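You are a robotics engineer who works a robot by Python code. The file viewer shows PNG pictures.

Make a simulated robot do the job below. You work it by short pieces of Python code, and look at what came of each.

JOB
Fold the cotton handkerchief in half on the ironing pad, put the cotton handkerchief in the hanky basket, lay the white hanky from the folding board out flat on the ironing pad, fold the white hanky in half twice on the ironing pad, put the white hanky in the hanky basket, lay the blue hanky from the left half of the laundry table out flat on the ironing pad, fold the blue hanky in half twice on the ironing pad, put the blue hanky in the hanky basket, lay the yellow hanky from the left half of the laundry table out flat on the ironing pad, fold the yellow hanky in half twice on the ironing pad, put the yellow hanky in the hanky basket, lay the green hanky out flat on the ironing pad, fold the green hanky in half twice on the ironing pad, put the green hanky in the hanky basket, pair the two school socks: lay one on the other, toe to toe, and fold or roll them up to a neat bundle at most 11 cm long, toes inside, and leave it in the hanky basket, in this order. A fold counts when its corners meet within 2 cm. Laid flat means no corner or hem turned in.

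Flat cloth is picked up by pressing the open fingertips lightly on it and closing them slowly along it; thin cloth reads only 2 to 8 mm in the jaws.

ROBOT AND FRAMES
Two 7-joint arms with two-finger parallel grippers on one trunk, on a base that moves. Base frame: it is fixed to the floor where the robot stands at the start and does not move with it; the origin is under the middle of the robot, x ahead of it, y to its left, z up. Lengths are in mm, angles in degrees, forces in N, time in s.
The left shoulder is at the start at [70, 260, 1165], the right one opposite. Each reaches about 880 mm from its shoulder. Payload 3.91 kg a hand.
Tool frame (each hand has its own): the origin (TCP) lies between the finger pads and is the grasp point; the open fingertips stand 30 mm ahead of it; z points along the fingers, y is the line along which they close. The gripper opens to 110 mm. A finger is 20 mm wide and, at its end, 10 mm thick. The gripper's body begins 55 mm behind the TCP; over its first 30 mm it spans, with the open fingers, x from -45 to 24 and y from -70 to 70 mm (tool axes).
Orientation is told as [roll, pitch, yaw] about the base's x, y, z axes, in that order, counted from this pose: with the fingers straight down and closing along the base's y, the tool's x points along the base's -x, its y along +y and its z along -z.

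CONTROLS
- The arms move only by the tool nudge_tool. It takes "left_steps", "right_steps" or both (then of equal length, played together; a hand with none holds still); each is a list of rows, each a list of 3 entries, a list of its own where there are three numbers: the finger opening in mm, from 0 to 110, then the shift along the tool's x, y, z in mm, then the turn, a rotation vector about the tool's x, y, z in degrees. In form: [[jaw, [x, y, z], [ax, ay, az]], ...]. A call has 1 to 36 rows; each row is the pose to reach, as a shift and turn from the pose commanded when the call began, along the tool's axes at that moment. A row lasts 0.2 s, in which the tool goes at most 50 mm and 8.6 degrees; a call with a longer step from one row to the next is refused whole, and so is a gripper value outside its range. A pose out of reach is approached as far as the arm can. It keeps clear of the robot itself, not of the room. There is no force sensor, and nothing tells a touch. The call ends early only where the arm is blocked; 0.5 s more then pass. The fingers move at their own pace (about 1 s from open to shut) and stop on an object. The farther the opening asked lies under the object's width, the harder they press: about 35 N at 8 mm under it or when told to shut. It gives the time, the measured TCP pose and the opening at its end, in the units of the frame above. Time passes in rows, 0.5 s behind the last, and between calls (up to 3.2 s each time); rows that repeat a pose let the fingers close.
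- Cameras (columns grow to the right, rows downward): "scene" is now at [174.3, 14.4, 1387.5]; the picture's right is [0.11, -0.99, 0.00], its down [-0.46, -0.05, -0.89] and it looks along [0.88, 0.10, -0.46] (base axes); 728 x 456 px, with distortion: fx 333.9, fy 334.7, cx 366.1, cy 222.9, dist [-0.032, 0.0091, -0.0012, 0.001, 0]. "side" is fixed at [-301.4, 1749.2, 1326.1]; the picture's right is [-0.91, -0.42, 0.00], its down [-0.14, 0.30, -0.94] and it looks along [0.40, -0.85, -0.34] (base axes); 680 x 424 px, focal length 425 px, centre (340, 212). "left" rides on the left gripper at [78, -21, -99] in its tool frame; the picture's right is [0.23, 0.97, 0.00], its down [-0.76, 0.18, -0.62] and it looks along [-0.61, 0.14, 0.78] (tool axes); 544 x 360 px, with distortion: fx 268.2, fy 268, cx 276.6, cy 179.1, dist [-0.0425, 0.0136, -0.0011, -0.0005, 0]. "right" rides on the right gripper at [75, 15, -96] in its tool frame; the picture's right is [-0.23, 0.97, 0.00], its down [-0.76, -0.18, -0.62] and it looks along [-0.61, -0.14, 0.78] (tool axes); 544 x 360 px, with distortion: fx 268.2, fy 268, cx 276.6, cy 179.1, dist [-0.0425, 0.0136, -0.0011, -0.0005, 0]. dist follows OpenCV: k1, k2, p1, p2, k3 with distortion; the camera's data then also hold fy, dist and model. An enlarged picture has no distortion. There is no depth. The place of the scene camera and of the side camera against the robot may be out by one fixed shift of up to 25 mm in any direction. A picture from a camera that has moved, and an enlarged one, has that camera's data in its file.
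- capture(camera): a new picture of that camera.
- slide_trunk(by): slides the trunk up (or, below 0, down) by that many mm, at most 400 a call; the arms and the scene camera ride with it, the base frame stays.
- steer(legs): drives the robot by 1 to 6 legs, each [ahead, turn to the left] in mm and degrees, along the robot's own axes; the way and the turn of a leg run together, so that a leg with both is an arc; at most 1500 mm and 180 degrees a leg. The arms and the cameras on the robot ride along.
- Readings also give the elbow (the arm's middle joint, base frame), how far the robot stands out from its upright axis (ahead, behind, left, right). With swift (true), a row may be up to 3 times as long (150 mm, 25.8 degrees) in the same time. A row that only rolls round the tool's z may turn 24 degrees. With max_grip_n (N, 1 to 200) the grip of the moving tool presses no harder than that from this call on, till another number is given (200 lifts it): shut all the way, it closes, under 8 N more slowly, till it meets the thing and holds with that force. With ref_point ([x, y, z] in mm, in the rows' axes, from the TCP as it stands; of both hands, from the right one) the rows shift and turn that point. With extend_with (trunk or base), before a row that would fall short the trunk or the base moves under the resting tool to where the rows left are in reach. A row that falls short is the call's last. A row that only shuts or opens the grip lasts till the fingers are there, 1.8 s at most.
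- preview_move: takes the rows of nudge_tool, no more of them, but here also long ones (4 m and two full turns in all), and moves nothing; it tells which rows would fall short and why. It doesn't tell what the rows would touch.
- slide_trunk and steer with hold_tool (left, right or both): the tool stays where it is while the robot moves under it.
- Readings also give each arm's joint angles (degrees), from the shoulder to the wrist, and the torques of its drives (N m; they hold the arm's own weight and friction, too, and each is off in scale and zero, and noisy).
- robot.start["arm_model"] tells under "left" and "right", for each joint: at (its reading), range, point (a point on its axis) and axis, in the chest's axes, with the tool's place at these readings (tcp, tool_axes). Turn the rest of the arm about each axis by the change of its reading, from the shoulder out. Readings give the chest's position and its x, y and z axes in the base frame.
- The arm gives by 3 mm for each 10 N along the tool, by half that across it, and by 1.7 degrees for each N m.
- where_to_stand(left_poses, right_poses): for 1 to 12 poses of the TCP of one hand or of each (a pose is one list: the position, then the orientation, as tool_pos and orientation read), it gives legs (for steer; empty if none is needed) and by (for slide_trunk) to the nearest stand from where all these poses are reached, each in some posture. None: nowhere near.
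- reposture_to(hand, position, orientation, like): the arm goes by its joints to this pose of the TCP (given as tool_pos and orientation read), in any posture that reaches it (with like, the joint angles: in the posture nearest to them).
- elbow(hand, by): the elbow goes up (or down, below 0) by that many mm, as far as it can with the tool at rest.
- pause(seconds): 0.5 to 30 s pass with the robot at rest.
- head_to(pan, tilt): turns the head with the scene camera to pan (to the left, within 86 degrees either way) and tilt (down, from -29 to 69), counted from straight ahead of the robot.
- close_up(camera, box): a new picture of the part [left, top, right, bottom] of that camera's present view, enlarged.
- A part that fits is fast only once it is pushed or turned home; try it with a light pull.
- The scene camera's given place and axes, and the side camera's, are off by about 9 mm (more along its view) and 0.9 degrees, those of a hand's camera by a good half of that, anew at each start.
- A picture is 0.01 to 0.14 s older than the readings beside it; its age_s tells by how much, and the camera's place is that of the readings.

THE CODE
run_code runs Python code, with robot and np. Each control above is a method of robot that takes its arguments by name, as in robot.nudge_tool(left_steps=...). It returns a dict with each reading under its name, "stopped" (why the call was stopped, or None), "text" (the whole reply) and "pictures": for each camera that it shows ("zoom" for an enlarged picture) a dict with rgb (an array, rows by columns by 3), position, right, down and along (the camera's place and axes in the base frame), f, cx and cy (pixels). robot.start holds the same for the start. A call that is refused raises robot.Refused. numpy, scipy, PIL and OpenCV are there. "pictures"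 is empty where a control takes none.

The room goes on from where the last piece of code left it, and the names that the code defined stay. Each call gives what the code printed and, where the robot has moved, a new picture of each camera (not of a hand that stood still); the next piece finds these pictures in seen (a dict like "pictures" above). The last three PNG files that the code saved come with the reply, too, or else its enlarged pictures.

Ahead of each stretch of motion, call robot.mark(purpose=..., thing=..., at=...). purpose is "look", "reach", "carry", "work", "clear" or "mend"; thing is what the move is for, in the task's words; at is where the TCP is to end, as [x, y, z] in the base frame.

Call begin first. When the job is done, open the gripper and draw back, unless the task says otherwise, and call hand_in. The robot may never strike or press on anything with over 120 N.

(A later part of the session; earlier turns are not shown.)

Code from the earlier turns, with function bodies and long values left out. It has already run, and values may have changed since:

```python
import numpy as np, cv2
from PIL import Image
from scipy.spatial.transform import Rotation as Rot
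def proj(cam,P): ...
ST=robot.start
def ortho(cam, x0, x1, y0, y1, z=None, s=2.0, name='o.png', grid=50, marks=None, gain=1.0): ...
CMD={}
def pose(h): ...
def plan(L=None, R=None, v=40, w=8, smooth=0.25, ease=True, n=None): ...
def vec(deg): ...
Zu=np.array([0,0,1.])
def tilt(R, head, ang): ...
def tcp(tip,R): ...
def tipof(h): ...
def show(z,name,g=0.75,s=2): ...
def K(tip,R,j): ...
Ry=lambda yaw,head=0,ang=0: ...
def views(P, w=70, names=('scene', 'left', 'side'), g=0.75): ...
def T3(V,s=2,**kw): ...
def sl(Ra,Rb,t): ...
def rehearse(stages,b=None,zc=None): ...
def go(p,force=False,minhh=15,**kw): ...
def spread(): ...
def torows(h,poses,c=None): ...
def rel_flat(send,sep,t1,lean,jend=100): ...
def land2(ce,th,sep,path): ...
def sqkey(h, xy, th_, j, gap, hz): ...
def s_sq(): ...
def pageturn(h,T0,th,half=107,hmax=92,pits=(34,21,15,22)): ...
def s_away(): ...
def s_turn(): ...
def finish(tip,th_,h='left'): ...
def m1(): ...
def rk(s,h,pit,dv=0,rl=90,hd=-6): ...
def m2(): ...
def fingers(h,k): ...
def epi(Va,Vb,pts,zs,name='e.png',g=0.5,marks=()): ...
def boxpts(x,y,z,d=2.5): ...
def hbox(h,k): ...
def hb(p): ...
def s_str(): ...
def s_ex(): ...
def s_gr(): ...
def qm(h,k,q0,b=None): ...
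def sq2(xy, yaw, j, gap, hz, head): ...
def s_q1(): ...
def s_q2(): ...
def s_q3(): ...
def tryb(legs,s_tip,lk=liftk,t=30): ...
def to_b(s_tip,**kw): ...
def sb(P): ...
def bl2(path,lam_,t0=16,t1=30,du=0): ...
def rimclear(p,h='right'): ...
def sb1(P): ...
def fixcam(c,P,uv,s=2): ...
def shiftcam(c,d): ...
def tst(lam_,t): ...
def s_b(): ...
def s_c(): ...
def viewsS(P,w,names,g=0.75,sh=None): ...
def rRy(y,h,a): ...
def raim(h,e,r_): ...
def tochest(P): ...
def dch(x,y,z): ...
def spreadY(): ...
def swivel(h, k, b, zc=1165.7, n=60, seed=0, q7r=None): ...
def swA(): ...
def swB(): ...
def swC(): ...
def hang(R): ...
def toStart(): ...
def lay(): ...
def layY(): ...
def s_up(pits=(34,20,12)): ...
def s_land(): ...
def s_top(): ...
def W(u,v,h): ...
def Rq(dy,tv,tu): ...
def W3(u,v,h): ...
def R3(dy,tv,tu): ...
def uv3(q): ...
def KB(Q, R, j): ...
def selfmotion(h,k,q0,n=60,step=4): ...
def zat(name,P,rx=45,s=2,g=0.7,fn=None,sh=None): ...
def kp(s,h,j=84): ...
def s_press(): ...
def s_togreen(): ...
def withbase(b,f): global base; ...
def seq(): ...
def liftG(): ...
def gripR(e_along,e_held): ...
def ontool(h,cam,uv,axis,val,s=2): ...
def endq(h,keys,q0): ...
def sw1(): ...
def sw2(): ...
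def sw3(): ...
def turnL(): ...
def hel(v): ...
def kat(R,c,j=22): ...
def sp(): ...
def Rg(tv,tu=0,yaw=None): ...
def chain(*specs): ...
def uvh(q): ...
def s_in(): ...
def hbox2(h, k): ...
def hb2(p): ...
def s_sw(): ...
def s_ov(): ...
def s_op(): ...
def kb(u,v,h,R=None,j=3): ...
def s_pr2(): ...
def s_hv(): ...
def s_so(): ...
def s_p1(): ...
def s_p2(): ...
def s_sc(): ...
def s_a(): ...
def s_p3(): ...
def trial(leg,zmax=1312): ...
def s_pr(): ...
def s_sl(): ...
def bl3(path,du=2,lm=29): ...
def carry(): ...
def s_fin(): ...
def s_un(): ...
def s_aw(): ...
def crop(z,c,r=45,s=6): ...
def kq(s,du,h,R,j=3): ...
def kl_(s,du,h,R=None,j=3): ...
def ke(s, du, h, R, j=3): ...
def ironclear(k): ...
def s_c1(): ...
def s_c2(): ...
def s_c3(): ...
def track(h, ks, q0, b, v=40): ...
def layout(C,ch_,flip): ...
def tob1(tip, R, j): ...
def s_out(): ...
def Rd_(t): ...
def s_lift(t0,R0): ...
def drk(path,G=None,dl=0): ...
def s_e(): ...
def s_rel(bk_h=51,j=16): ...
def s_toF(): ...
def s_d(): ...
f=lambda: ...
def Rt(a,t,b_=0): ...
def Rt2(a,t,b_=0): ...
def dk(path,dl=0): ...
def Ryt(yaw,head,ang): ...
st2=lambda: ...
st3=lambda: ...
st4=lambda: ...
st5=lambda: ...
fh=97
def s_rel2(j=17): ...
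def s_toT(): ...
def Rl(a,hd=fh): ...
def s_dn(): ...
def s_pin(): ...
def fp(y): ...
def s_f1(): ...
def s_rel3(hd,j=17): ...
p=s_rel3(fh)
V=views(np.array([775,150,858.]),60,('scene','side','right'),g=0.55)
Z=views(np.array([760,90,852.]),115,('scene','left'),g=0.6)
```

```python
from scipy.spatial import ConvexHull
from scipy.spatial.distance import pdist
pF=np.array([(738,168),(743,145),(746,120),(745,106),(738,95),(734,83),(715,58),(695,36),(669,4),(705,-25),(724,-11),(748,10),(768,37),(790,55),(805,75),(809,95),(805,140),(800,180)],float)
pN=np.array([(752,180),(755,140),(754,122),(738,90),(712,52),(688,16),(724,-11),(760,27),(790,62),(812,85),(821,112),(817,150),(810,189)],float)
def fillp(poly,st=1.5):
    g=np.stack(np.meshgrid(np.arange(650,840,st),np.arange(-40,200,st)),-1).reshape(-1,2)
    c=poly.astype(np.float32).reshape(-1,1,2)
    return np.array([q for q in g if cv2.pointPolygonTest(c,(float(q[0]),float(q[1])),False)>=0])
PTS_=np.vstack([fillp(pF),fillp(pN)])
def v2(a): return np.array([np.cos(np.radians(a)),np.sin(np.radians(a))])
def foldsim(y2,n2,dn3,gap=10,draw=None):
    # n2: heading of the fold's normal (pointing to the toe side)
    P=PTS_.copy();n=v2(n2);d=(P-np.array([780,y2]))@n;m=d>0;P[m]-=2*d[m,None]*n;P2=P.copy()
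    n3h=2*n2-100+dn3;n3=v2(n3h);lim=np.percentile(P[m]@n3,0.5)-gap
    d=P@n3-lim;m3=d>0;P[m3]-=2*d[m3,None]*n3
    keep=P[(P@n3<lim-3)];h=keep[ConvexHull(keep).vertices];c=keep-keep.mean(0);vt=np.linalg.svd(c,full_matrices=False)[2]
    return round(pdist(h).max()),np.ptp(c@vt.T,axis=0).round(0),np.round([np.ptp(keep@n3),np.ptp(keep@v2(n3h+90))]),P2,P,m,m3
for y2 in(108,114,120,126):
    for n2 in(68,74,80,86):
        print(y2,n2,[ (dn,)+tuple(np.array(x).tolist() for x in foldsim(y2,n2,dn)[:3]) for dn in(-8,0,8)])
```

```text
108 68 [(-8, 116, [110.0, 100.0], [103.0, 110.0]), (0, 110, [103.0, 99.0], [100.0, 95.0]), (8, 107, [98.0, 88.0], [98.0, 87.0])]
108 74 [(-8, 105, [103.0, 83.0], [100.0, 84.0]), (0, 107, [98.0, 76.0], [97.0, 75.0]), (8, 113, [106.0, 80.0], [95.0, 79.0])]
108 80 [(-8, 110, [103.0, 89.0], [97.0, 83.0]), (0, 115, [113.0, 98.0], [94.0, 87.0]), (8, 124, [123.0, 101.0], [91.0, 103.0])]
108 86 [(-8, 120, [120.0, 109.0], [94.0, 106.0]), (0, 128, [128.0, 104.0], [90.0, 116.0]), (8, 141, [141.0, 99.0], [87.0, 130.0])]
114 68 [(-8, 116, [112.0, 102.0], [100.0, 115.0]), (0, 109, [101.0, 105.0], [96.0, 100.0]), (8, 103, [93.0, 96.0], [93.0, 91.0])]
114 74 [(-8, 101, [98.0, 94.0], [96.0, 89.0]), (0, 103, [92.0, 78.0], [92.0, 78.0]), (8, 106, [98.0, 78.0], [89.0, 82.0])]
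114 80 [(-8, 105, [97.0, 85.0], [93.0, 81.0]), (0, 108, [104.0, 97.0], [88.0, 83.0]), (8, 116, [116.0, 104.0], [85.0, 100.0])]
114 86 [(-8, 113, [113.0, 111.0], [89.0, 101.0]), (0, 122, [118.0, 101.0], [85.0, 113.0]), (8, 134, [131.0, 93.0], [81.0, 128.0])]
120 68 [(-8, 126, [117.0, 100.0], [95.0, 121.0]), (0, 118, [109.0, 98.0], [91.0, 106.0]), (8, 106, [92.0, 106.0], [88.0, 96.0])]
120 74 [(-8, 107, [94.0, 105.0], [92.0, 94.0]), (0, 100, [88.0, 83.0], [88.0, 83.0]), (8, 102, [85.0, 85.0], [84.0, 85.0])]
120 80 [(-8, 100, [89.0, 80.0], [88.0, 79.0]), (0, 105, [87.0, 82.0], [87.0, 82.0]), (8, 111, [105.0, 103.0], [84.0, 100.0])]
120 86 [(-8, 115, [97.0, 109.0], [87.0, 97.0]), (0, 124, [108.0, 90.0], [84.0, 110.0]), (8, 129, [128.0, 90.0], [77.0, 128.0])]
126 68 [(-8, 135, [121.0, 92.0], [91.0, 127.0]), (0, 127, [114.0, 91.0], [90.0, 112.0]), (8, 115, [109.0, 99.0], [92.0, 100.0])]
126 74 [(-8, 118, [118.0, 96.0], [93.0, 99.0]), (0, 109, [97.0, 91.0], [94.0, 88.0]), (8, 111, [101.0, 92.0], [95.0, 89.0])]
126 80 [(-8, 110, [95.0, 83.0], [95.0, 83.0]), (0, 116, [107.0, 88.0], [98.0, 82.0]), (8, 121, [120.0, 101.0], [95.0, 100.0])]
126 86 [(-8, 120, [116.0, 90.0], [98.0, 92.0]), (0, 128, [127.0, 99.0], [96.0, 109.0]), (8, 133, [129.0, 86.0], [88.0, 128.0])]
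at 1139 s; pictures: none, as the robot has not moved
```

```python
lh=100;u_=vec(lh);ap=np.array([778.5,184,0.])
Rp2=Ry(lh+90,lh+180,7);t2=ap-u_*7+np.array([1.3,0,842.0])
def s_to2():
    R0_=CMD['right'][1]
    return plan(R=[K((783,122,903),sl(R0_,Rp2,0.3),26),K((781,165,905),sl(R0_,Rp2,0.85),34),K(t2+Zu*38,Rp2,34),K(t2+Zu*12,Rp2,34),K(t2,Rp2,34)],v=24,w=8)
def s_pin2():
    rows=[K(t2,Rp2,34)]
    for j in[29,24,19,14,9,4,0,0]:
        f=(34-max(j,9))/25
        rows.append(K(t2-u_*0.85*(34-max(j,9))/2+Zu*0.6*f,Ry(lh+90,lh+180,7+2*f),j))
    return {'right':rows}
rehearse([('to',s_to2),('pin',s_pin2)])
p=s_to2();print([(round(k[0][1]+30*k[1][1,2]),hbox2('right',k)[:,2].min().round()) for k in p['right']])
robot.mark(purpose='reach',thing='folded toe end of the school socks',at=[float(x) for x in tcp(t2,Rp2).round(0)])
go(chain(s_to2,s_pin2))
V=views(tipof('right')+Zu*8-u_*15,58,('scene','side','right'),g=0.55)
```

```text
to 11 rows, hh 209
right {'wall': 174, 'back': 336, 'shelf': 258, 'top': 47, 'err': 0} end q [ 103.   -8. -128.   66.  -65.   25.  -10.] elbow [ 670.   12. 1227.]
   right margin [61, 15, 19, 46, 17, 88, 154] err 0.3
pin 9 rows, hh 215
right {'wall': 378, 'back': 362, 'shelf': 312, 'top': 72, 'err': 0} end q [ 103.   -8. -129.   67.  -66.   26.  -11.] elbow [ 669.   13. 1228.]
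   right margin [67, 15, 18, 64, 18, 89, 161] err 0.1
[(125, np.float64(869.0)), (123, np.float64(880.0)), (125, np.float64(889.0)), (134, np.float64(893.0)), (144, np.float64(896.0)), (154, np.float64(899.0)), (164, np.float64(902.0)), (173, np.float64(886.0)), (177, np.float64(864.0)), (177, np.float64(846.0)), (177, np.float64(839.0))]
right {'wall': 174, 'back': 336, 'shelf': 258, 'top': 47, 'err': 0} end q [ 103.   -8. -129.   67.  -66.   26.  -11.] elbow [ 669.   13. 1228.]
20 rows; every row is in reach
left [ 578.9  414.4 1085.8] [5.7, -29.6, -40.8] gap 38.2 err [-1.5 -0.3  0.7] 0.1 q [117, 53, -88, 134, -71, 8, 122] tq [16.82, -3.23, 6.9, -2.38] elb [337.0, 675.0, 1277.0]
right [780.6 171.2 876.5] [9.0, 0.3, -170.0] gap 5.8 err [-1.4 -0.1  4.3] 0.3 q [104, -8, -128, 68, -67, 26, -10] tq [20.58, 1.51, 3.44, -2.66] elb [669.0, 11.0, 1231.0]
t 1142.9 chest [198.0, 72.8, 1162.4]
at 1143 s; pictures: scene, right, side, v_scene.png, v_side.png, v_right.png
```

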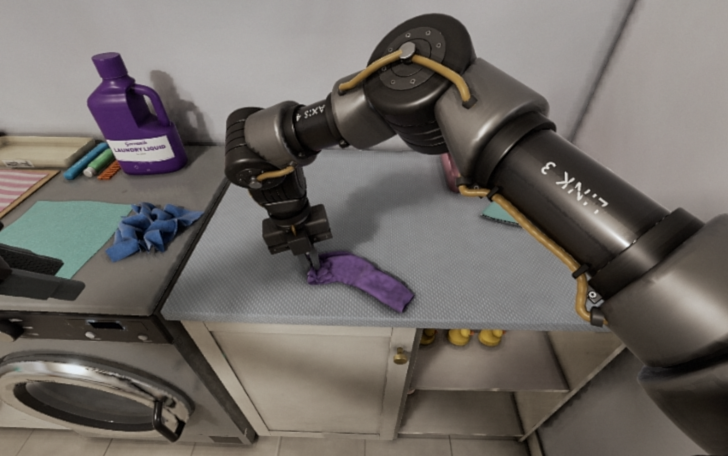

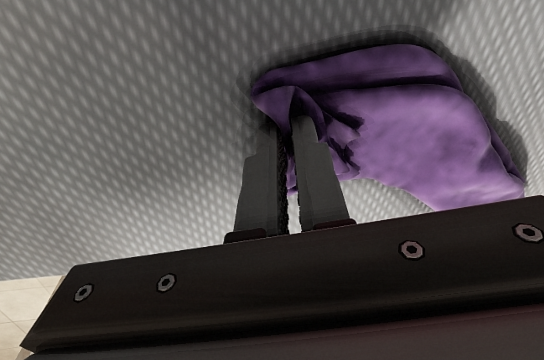

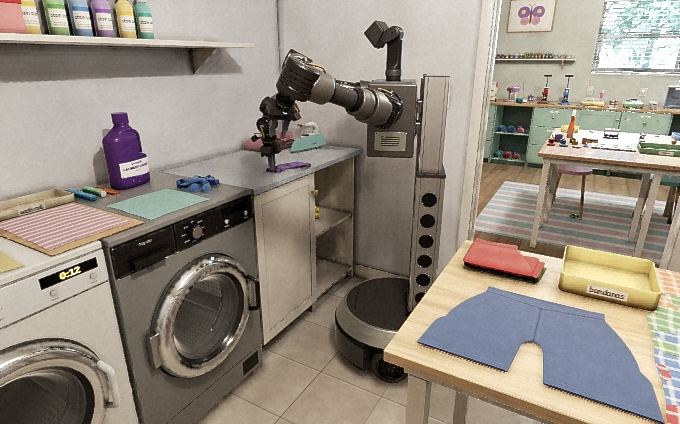

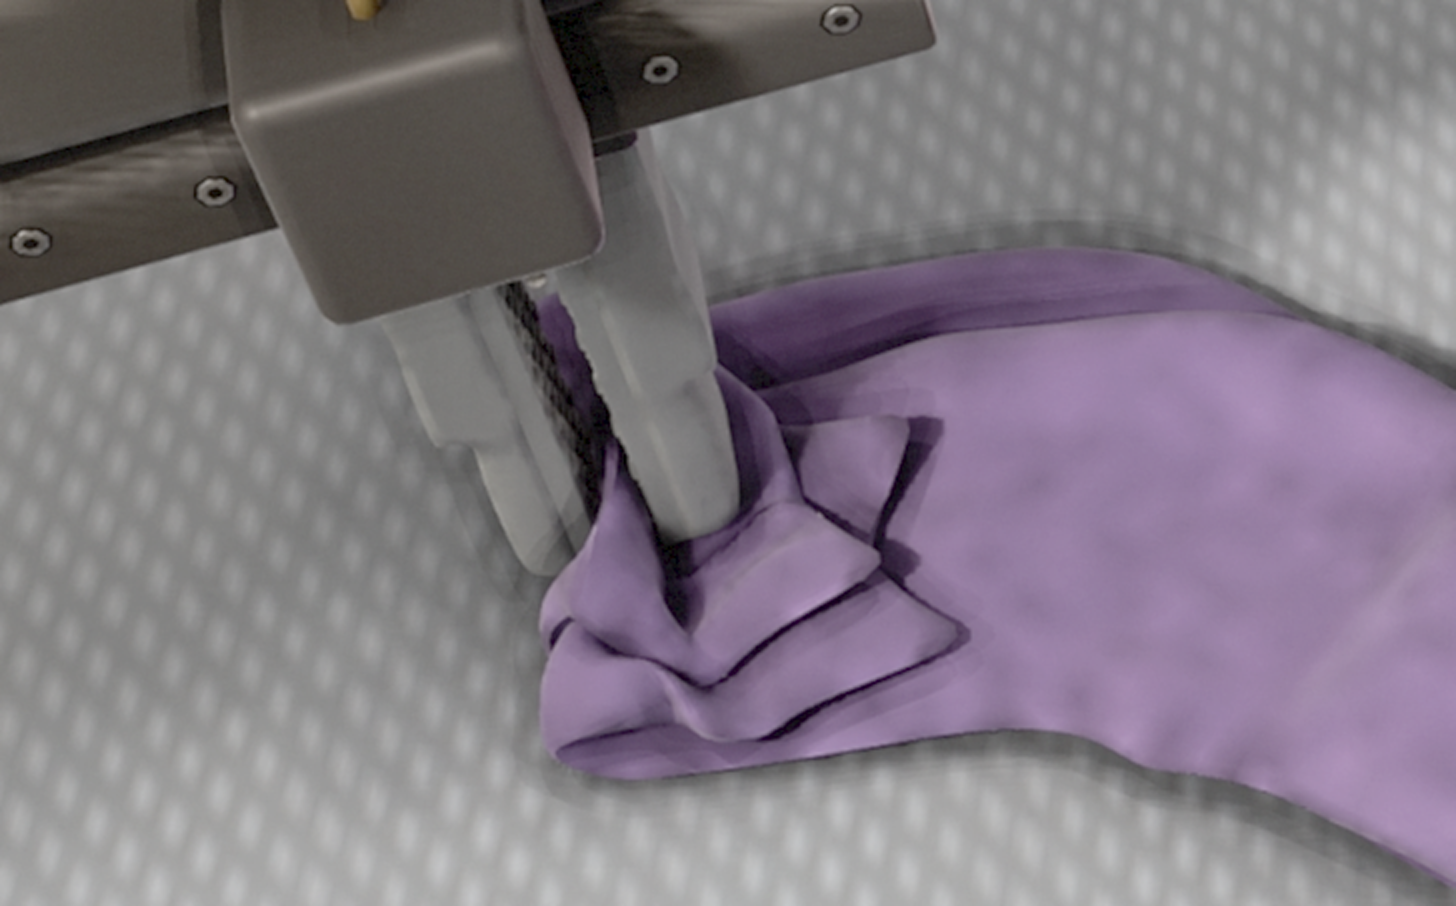

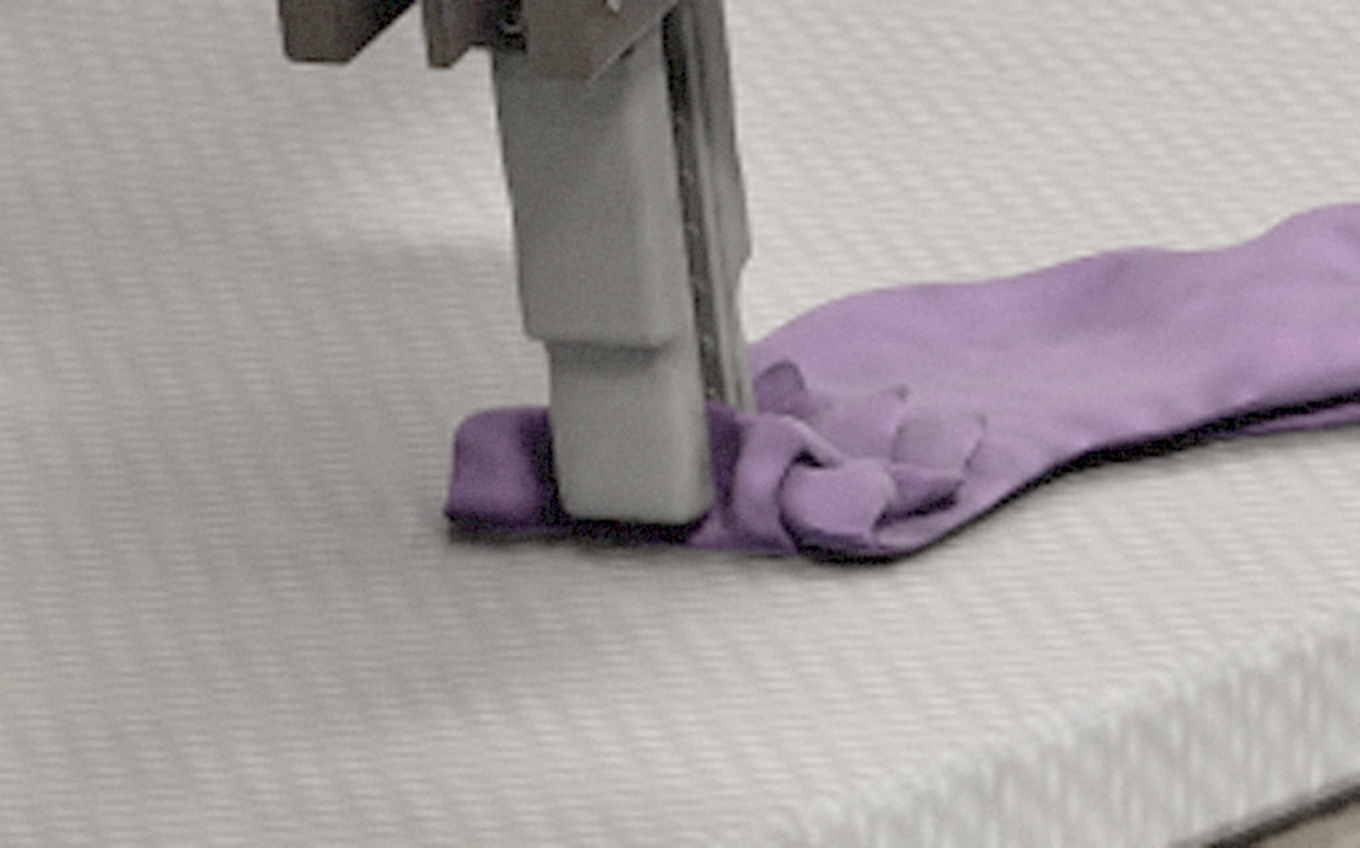

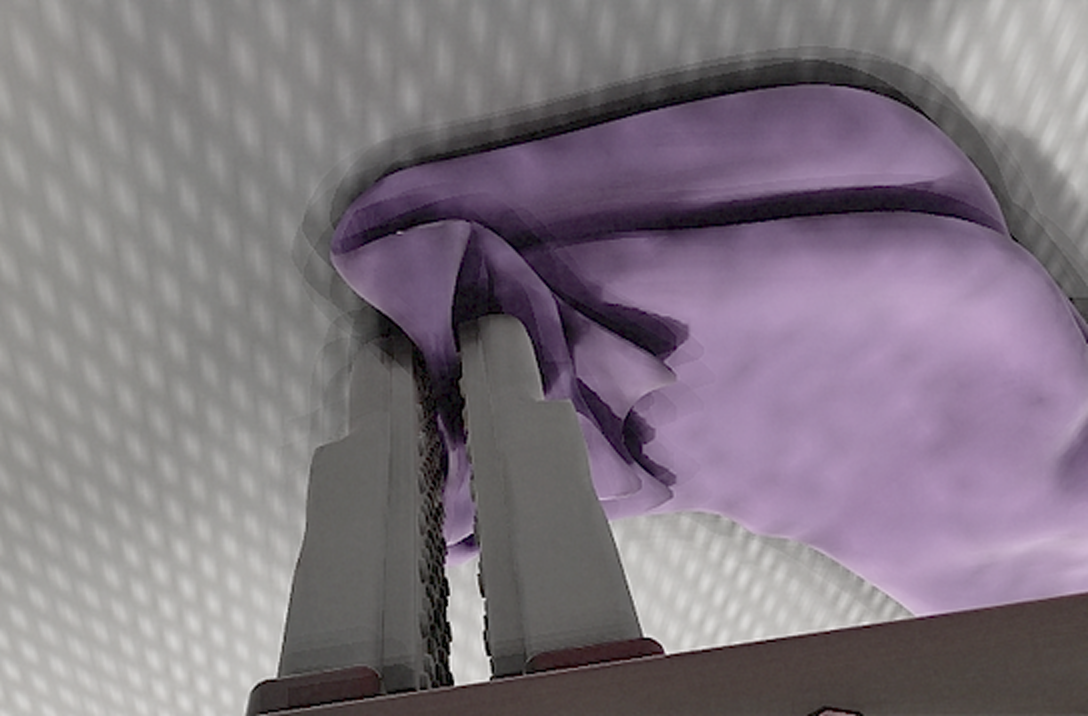

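```python
axf=vec(77+90)  # turning about it takes 'toward the toes' up and over
Rb=tilt(Ry(190),280,90)
def Rphi(ph,sg=1): return Rot.from_rotvec(-axf*np.radians(ph)).as_matrix()@Rb
print(Rphi(90)[:,2].round(2),Rphi(130)[:,2].round(2),Rphi(180)[:,2].round(2))
Re_=Rl(48,55)
def s_f2():
    R0_=CMD['right'][1]
    return plan(R=[K((782,165,859),sl(R0_,Rphi(90),0.3),0),K((779,152,880),sl(R0_,Rphi(95),0.7),0),K((774,128,890),Rphi(106),0),K((767,98,885),sl(Rphi(125),Re_,0.35),0),K((761,75,870),Re_,0)],v=13,w=6)
rehearse([('f2',s_f2)]);p=s_f2();print([k[1][:,2].round(2).tolist() for k in p['right']])
```

```text
[ 0.38 -0.09 -0.92] [ 0.51  0.49 -0.71] [ 0.59  0.81 -0.  ]
f2 15 rows, hh 210
right {'wall': 124, 'back': 367, 'shelf': 264, 'top': 31, 'err': 0} end q [  90.   48. -114.  125.  -23.  -35.   15.] elbow [ 672. -335. 1151.]
   right margin [62, 17, 20, 19, 17, 77, 134] err 0.4
[[0.06, -0.14, -0.99], [0.13, -0.12, -0.98], [0.19, -0.08, -0.98], [0.25, -0.05, -0.97], [0.31, -0.0, -0.95], [0.36, 0.06, -0.93], [0.41, 0.13, -0.91], [0.44, 0.2, -0.88], [0.45, 0.28, -0.85], [0.45, 0.36, -0.81], [0.46, 0.44, -0.77], [0.46, 0.51, -0.73], [0.44, 0.56, -0.7], [0.43, 0.59, -0.68], [0.43, 0.61, -0.67]]
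at 1143 s; pictures: none, as the robot has not moved
```

```python
robot.mark(purpose='work',thing='school socks: second turn of the roll',at=[float(x) for x in s_f2()['right'][-1][0].round(0)])
go(s_f2())
V=views(np.array([765,80,858.]),70,('scene','side','left'),g=0.55)
```

```text
right {'wall': 124, 'back': 367, 'shelf': 264, 'top': 31, 'err': 0} end q [  90.   48. -114.  125.  -23.  -35.   15.] elbow [ 672. -335. 1151.]
15 rows; every row is in reach
left [ 579.6  414.5 1085.3] [5.7, -29.6, -40.7] gap 38.2 err [-0.8 -0.2  0.2] 0.1 q [116, 53, -88, 134, -71, 8, 122] tq [16.69, -3.96, 7.06, -2.96] elb [337.0, 676.0, 1278.0]
right [747.4  56.5 891.6] [-48.0, -0.1, 145.2] gap 5.3 err [-0.8 -0.2  1.5] 0.2 q [90, 48, -114, 126, -23, -35, 15] tq [17.69, -1.01, 7.29, 0.36] elb [672.0, -336.0, 1153.0]
t 1146.4 chest [198.7, 72.9, 1164.1]
at 1147 s; pictures: scene, right, side, v_scene.png, v_side.png, v_left.png
```

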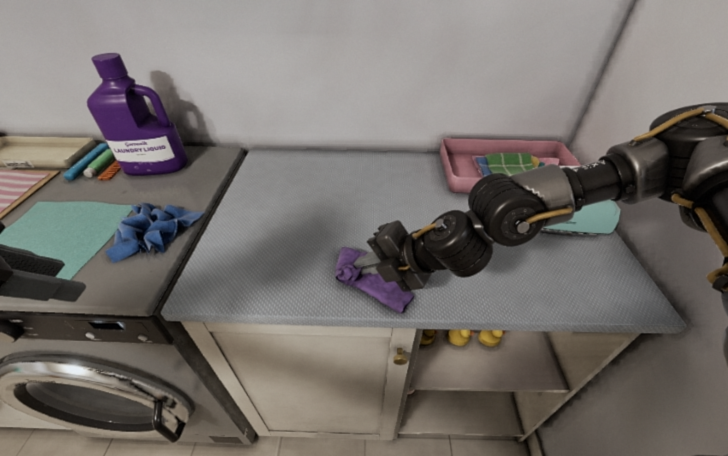

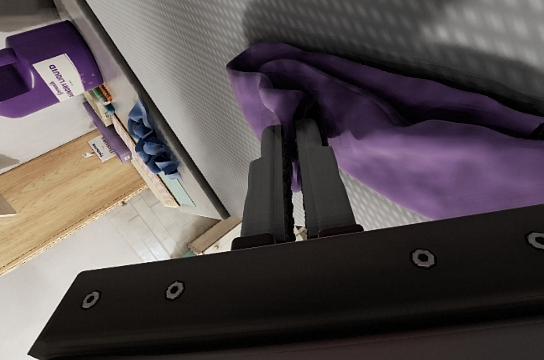

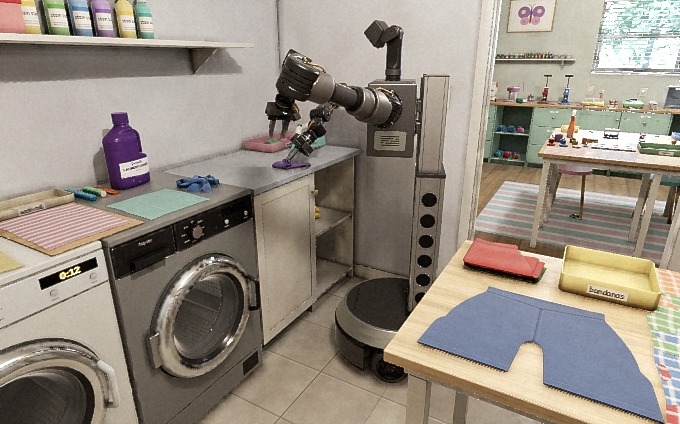

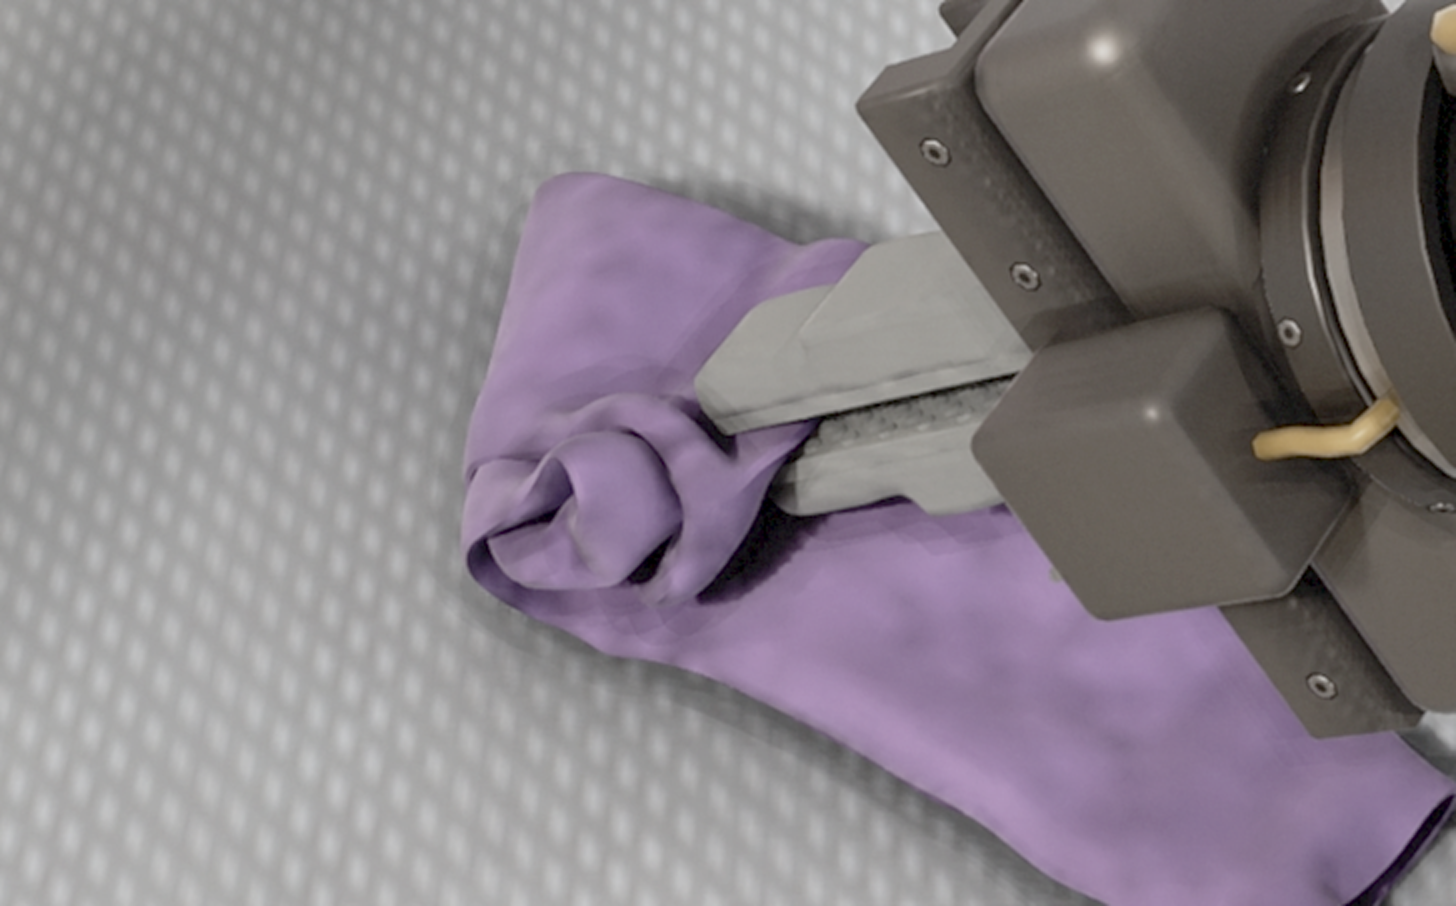

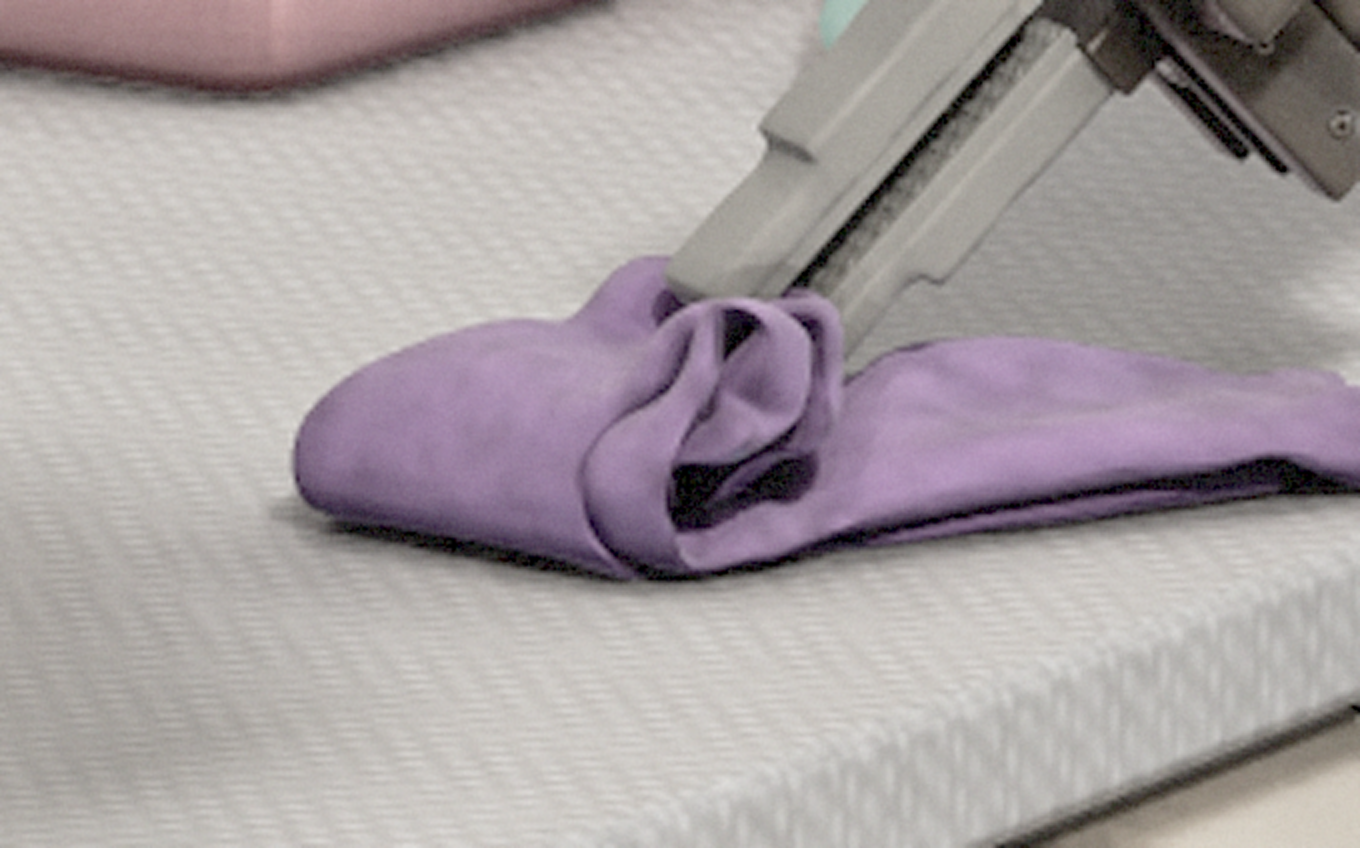

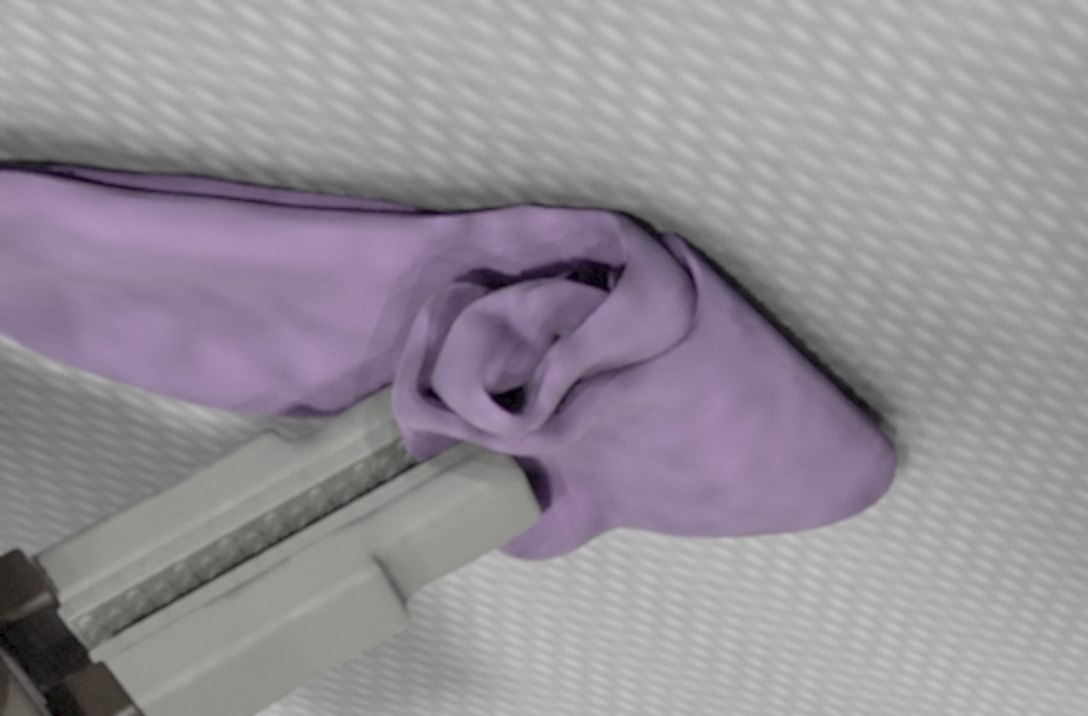

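```python
def s_rel4(hd,j=19):
    P,R=CMD['right'];n=R[:,1]*np.sign(R[2,1]);P1=P+n*(j/2-2.7);bk=-vec(hd)
    return {'right':[(P1,R,j),(P1+bk*5+Zu*1,R,j),(P1+bk*13+Zu*4,R,j),(P1+bk*23+Zu*7,R,j),(P1+bk*31+Zu*13,R,j)]}
p=s_rel4(55);print([hbox2('right',k)[:,2].min().round(1) for k in p['right']]);rehearse([('rel',lambda:s_rel4(55))])
robot.mark(purpose='clear',thing='rolled end of the school socks',at=[float(x) for x in p['right'][-1][0].round(0)])
go(p)
V=views(np.array([768,80,858.]),70,('scene','side','left'),g=0.55)
```

```text
[np.float64(860.6), np.float64(861.6), np.float64(864.6), np.float64(867.6), np.float64(873.6)]
rel 5 rows, hh 351
right {'wall': 100, 'back': 436, 'shelf': 388, 'top': 36, 'err': 0} end q [  93.   52. -114.  130.  -25.  -36.   17.] elbow [ 660. -358. 1164.]
   right margin [77, 70, 33, 14, 59, 79, 155] err 0.2
right {'wall': 100, 'back': 436, 'shelf': 388, 'top': 36, 'err': 0} end q [  93.   52. -114.  130.  -25.  -36.   17.] elbow [ 660. -358. 1164.]
5 rows; every row is in reach
left [ 579.5  414.1 1085.6] [5.7, -29.6, -40.8] gap 38.2 err [-0.9 -0.6  0.5] 0.1 q [116, 53, -88, 134, -71, 8, 122] tq [16.16, -4.44, 7.35, -2.63] elb [337.0, 676.0, 1278.0]
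right [732.3  34.2 909.1] [-48.0, -0.1, 145.2] gap 19.3 err [-0.7 -0.9  1. ] 0.2 q [93, 52, -114, 131, -25, -36, 17] tq [17.07, -1.11, 7.24, 0.55] elb [659.0, -359.0, 1163.0]
t 1147.9 chest [198.6, 72.5, 1164.1]
at 1148 s; pictures: scene, right, side, v_scene.png, v_side.png, v_left.png
```

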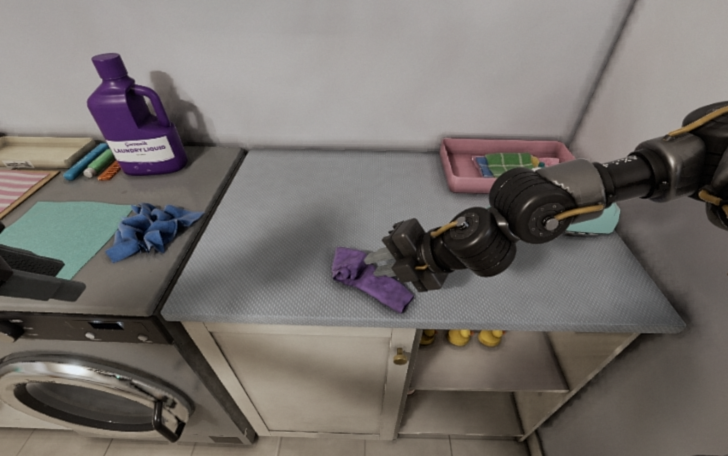

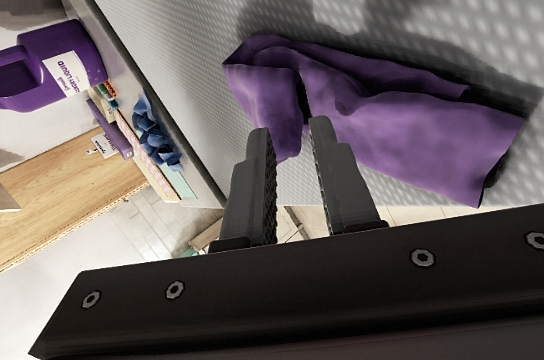

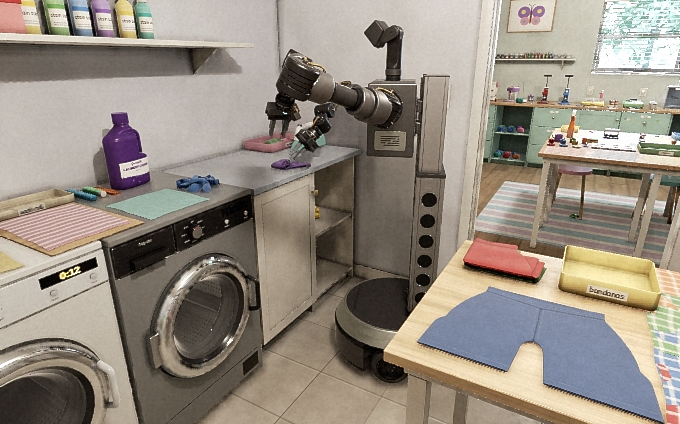

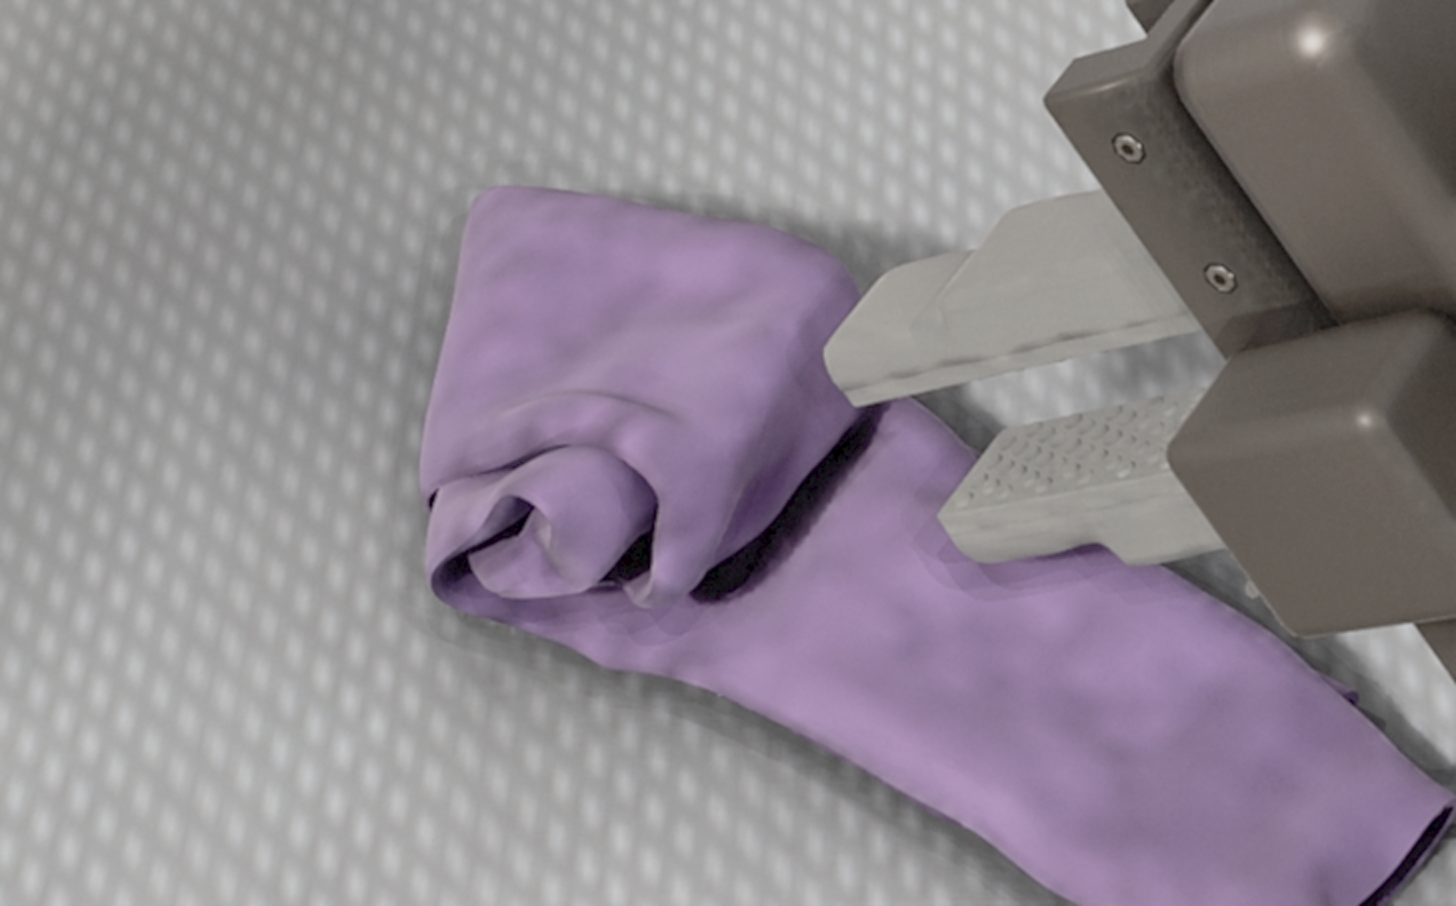

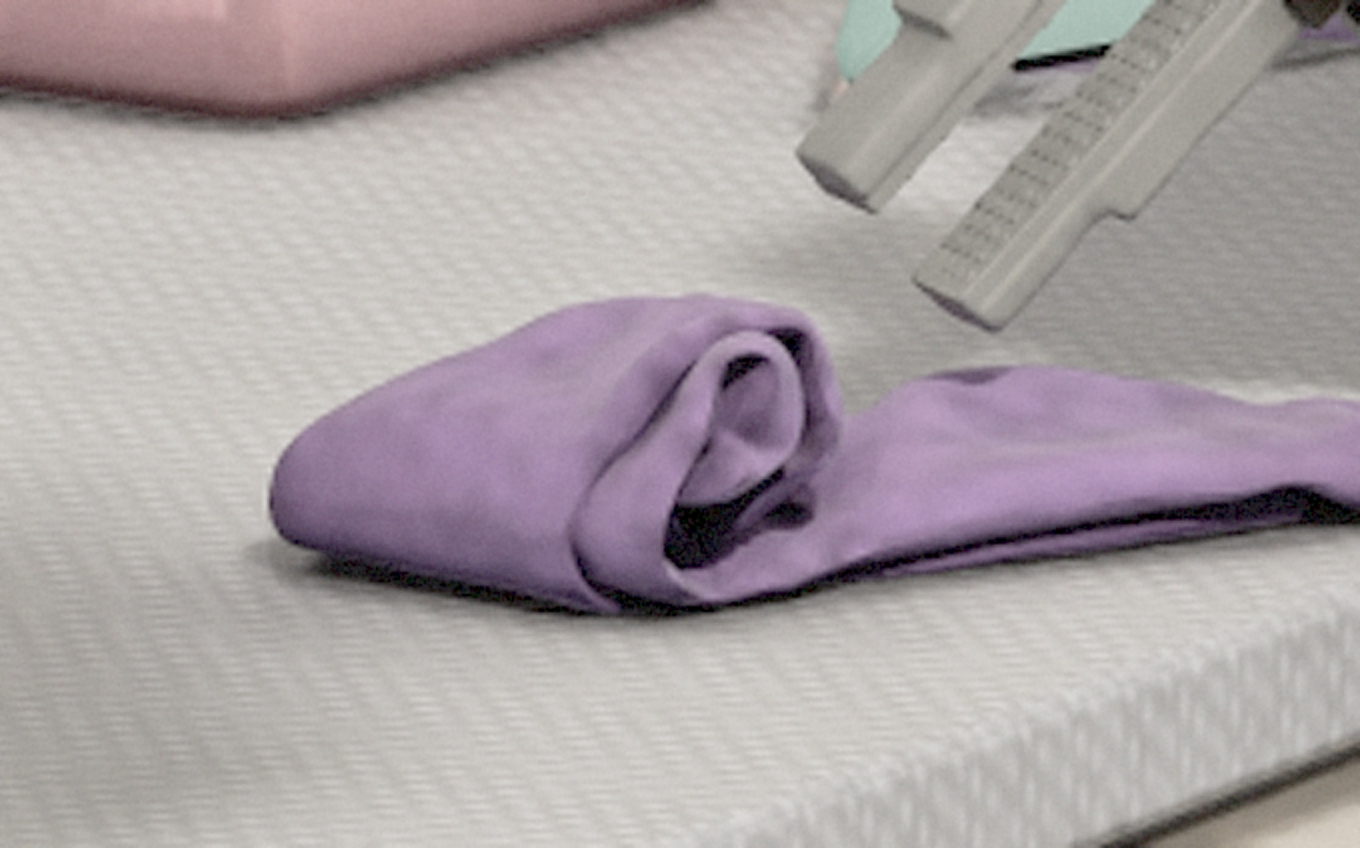

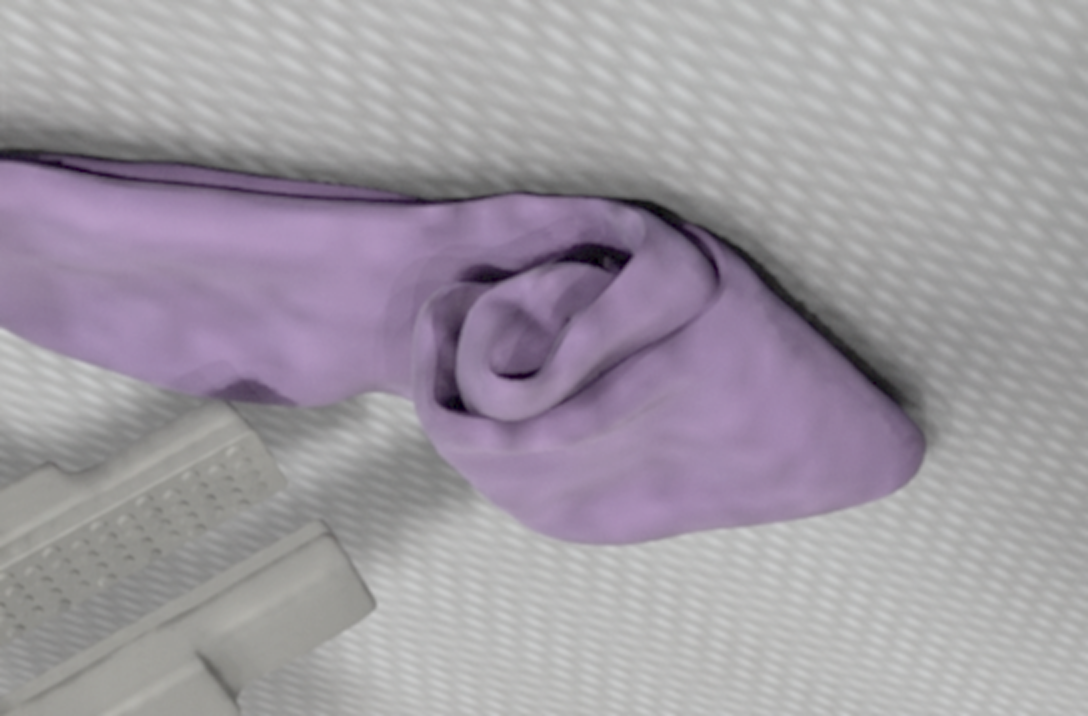

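```python
def purple(c):
    a=cv2.GaussianBlur(c['rgb'].astype(np.float32),(0,0),0.8);r,g,b=a[...,0],a[...,1],a[...,2]
    return ((b-g)/(b+g+8)>0.085)&(r>g*1.05)
def handmask(c,hs=('left','right')):
    m=np.zeros(c['rgb'].shape[:2],np.uint8)
    for h in hs:
        P,R=pose(h);j=max(ST[h+'_finger_gap'],2.2)
        bx=[((-11,11),(s*(j/2-1),s*(j/2+11)),(3,31)) for s in(1,-1)]+[((-14,14),(s*(j/2-1),s*(j/2+21)),(-55,6)) for s in(1,-1)]+[((-27,27),(-71,71),(-85,-54)),((-46,-24),(-23,23),(-85,-61))]
        for b in bx:
            q=P+np.array([[x,y,z] for x in b[0] for y in b[1] for z in b[2]])@R.T
            if ((q-np.array(c['position']))@np.array(c['along'])).min()<5: continue
            cv2.fillConvexPoly(m,cv2.convexHull(np.clip(proj(c,q),-5000,5000).astype(np.int32)),1)
    return m>0
def carve(cams,box,st=1.5,dil=2,hs=('left','right')):
    G=np.stack(np.meshgrid(*[np.arange(a,b,st) for a,b in box],indexing='ij'),-1).reshape(-1,3);ok=np.ones(len(G),bool);seenn=np.zeros(len(G),int)
    for c in cams:
        pm=cv2.dilate(purple(c).astype(np.uint8),np.ones((2*dil+1,2*dil+1),np.uint8))>0;hm=handmask(c,hs);q=proj(c,G).round().astype(int);H,W_=pm.shape
        ins=(q[:,0]>=0)&(q[:,0]<W_)&(q[:,1]>=0)&(q[:,1]<H);qq=np.clip(q,0,[W_-1,H-1])
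        a=pm[qq[:,1],qq[:,0]]&ins;ok&=a|~ins|hm[qq[:,1],qq[:,0]];seenn+=a
    return G[ok&(seenn>=2)]
def hmap(X,box,s=5,fn='hm.png',st=1.5):
    (x0,x1),(y0,y1),_=box;H=np.zeros((int((x1-x0)/st)+1,int((y1-y0)/st)+1));np.maximum.at(H,(((x1-X[:,0])/st).astype(int),((y1-X[:,1])/st).astype(int)),X[:,2]-box[2][0]+1)
    im=cv2.applyColorMap(np.clip(H*5,0,255).astype(np.uint8),cv2.COLORMAP_TURBO)[...,::-1];im=cv2.resize(np.ascontiguousarray(im),None,fx=s*st,fy=s*st,interpolation=0)
    for x in range(int(np.ceil(x0/20))*20,int(x1),20):
        cv2.putText(im,str(x),(2,int((x1-x)*s)),0,0.45,(255,255,255),1)
        for y in range(int(np.ceil(y0/20))*20,int(y1),20): cv2.drawMarker(im,(int((y1-y)*s),int((x1-x)*s)),(255,255,255),0,7,1)
    for y in range(int(np.ceil(y0/20))*20,int(y1),20): cv2.putText(im,str(y),(int((y1-y)*s),14),0,0.45,(255,255,255),1)
    Image.fromarray(im).save(fn)
for nm,kw in[('F coil top',dict(scene=(515,497),side=(748,355),left=(515,375))),('fold2 near',dict(scene=(433,590),side=(690,590),left=(640,215))),('fold2 far',dict(scene=(473,200),side=(275,480),left=(922,450))),('N near low',dict(scene=(645,605),side=(812,485),left=(470,283)))]:
    q,e=T3(V,**kw);print(nm,q.round(0),e)
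C4=views(np.array([750,55,855.]),105,('scene','side','left','right'),g=0.6)
box=((650,850),(-50,150),(840,900));X=carve(list(C4.values()),box);hmap(X,box)
show(C4['right'],'v_right.png',0.6,2);raw=ortho(C4['scene'],650,850,-50,150,z=850,s=5,name='o.png',grid=20,gain=1.25)
```

```text
F coil top [738. 112. 885.] [1.1, 1.3, 1.2]
fold2 near [746. 124. 851.] [3.8, 4.5, 1.9]
fold2 far [823. 120. 857.] [1.4, 0.5, 1.4]
N near low [738.  94. 860.] [0.7, 1.8, 2.1]
at 1148 s; pictures: hm.png, v_right.png, o.png
```

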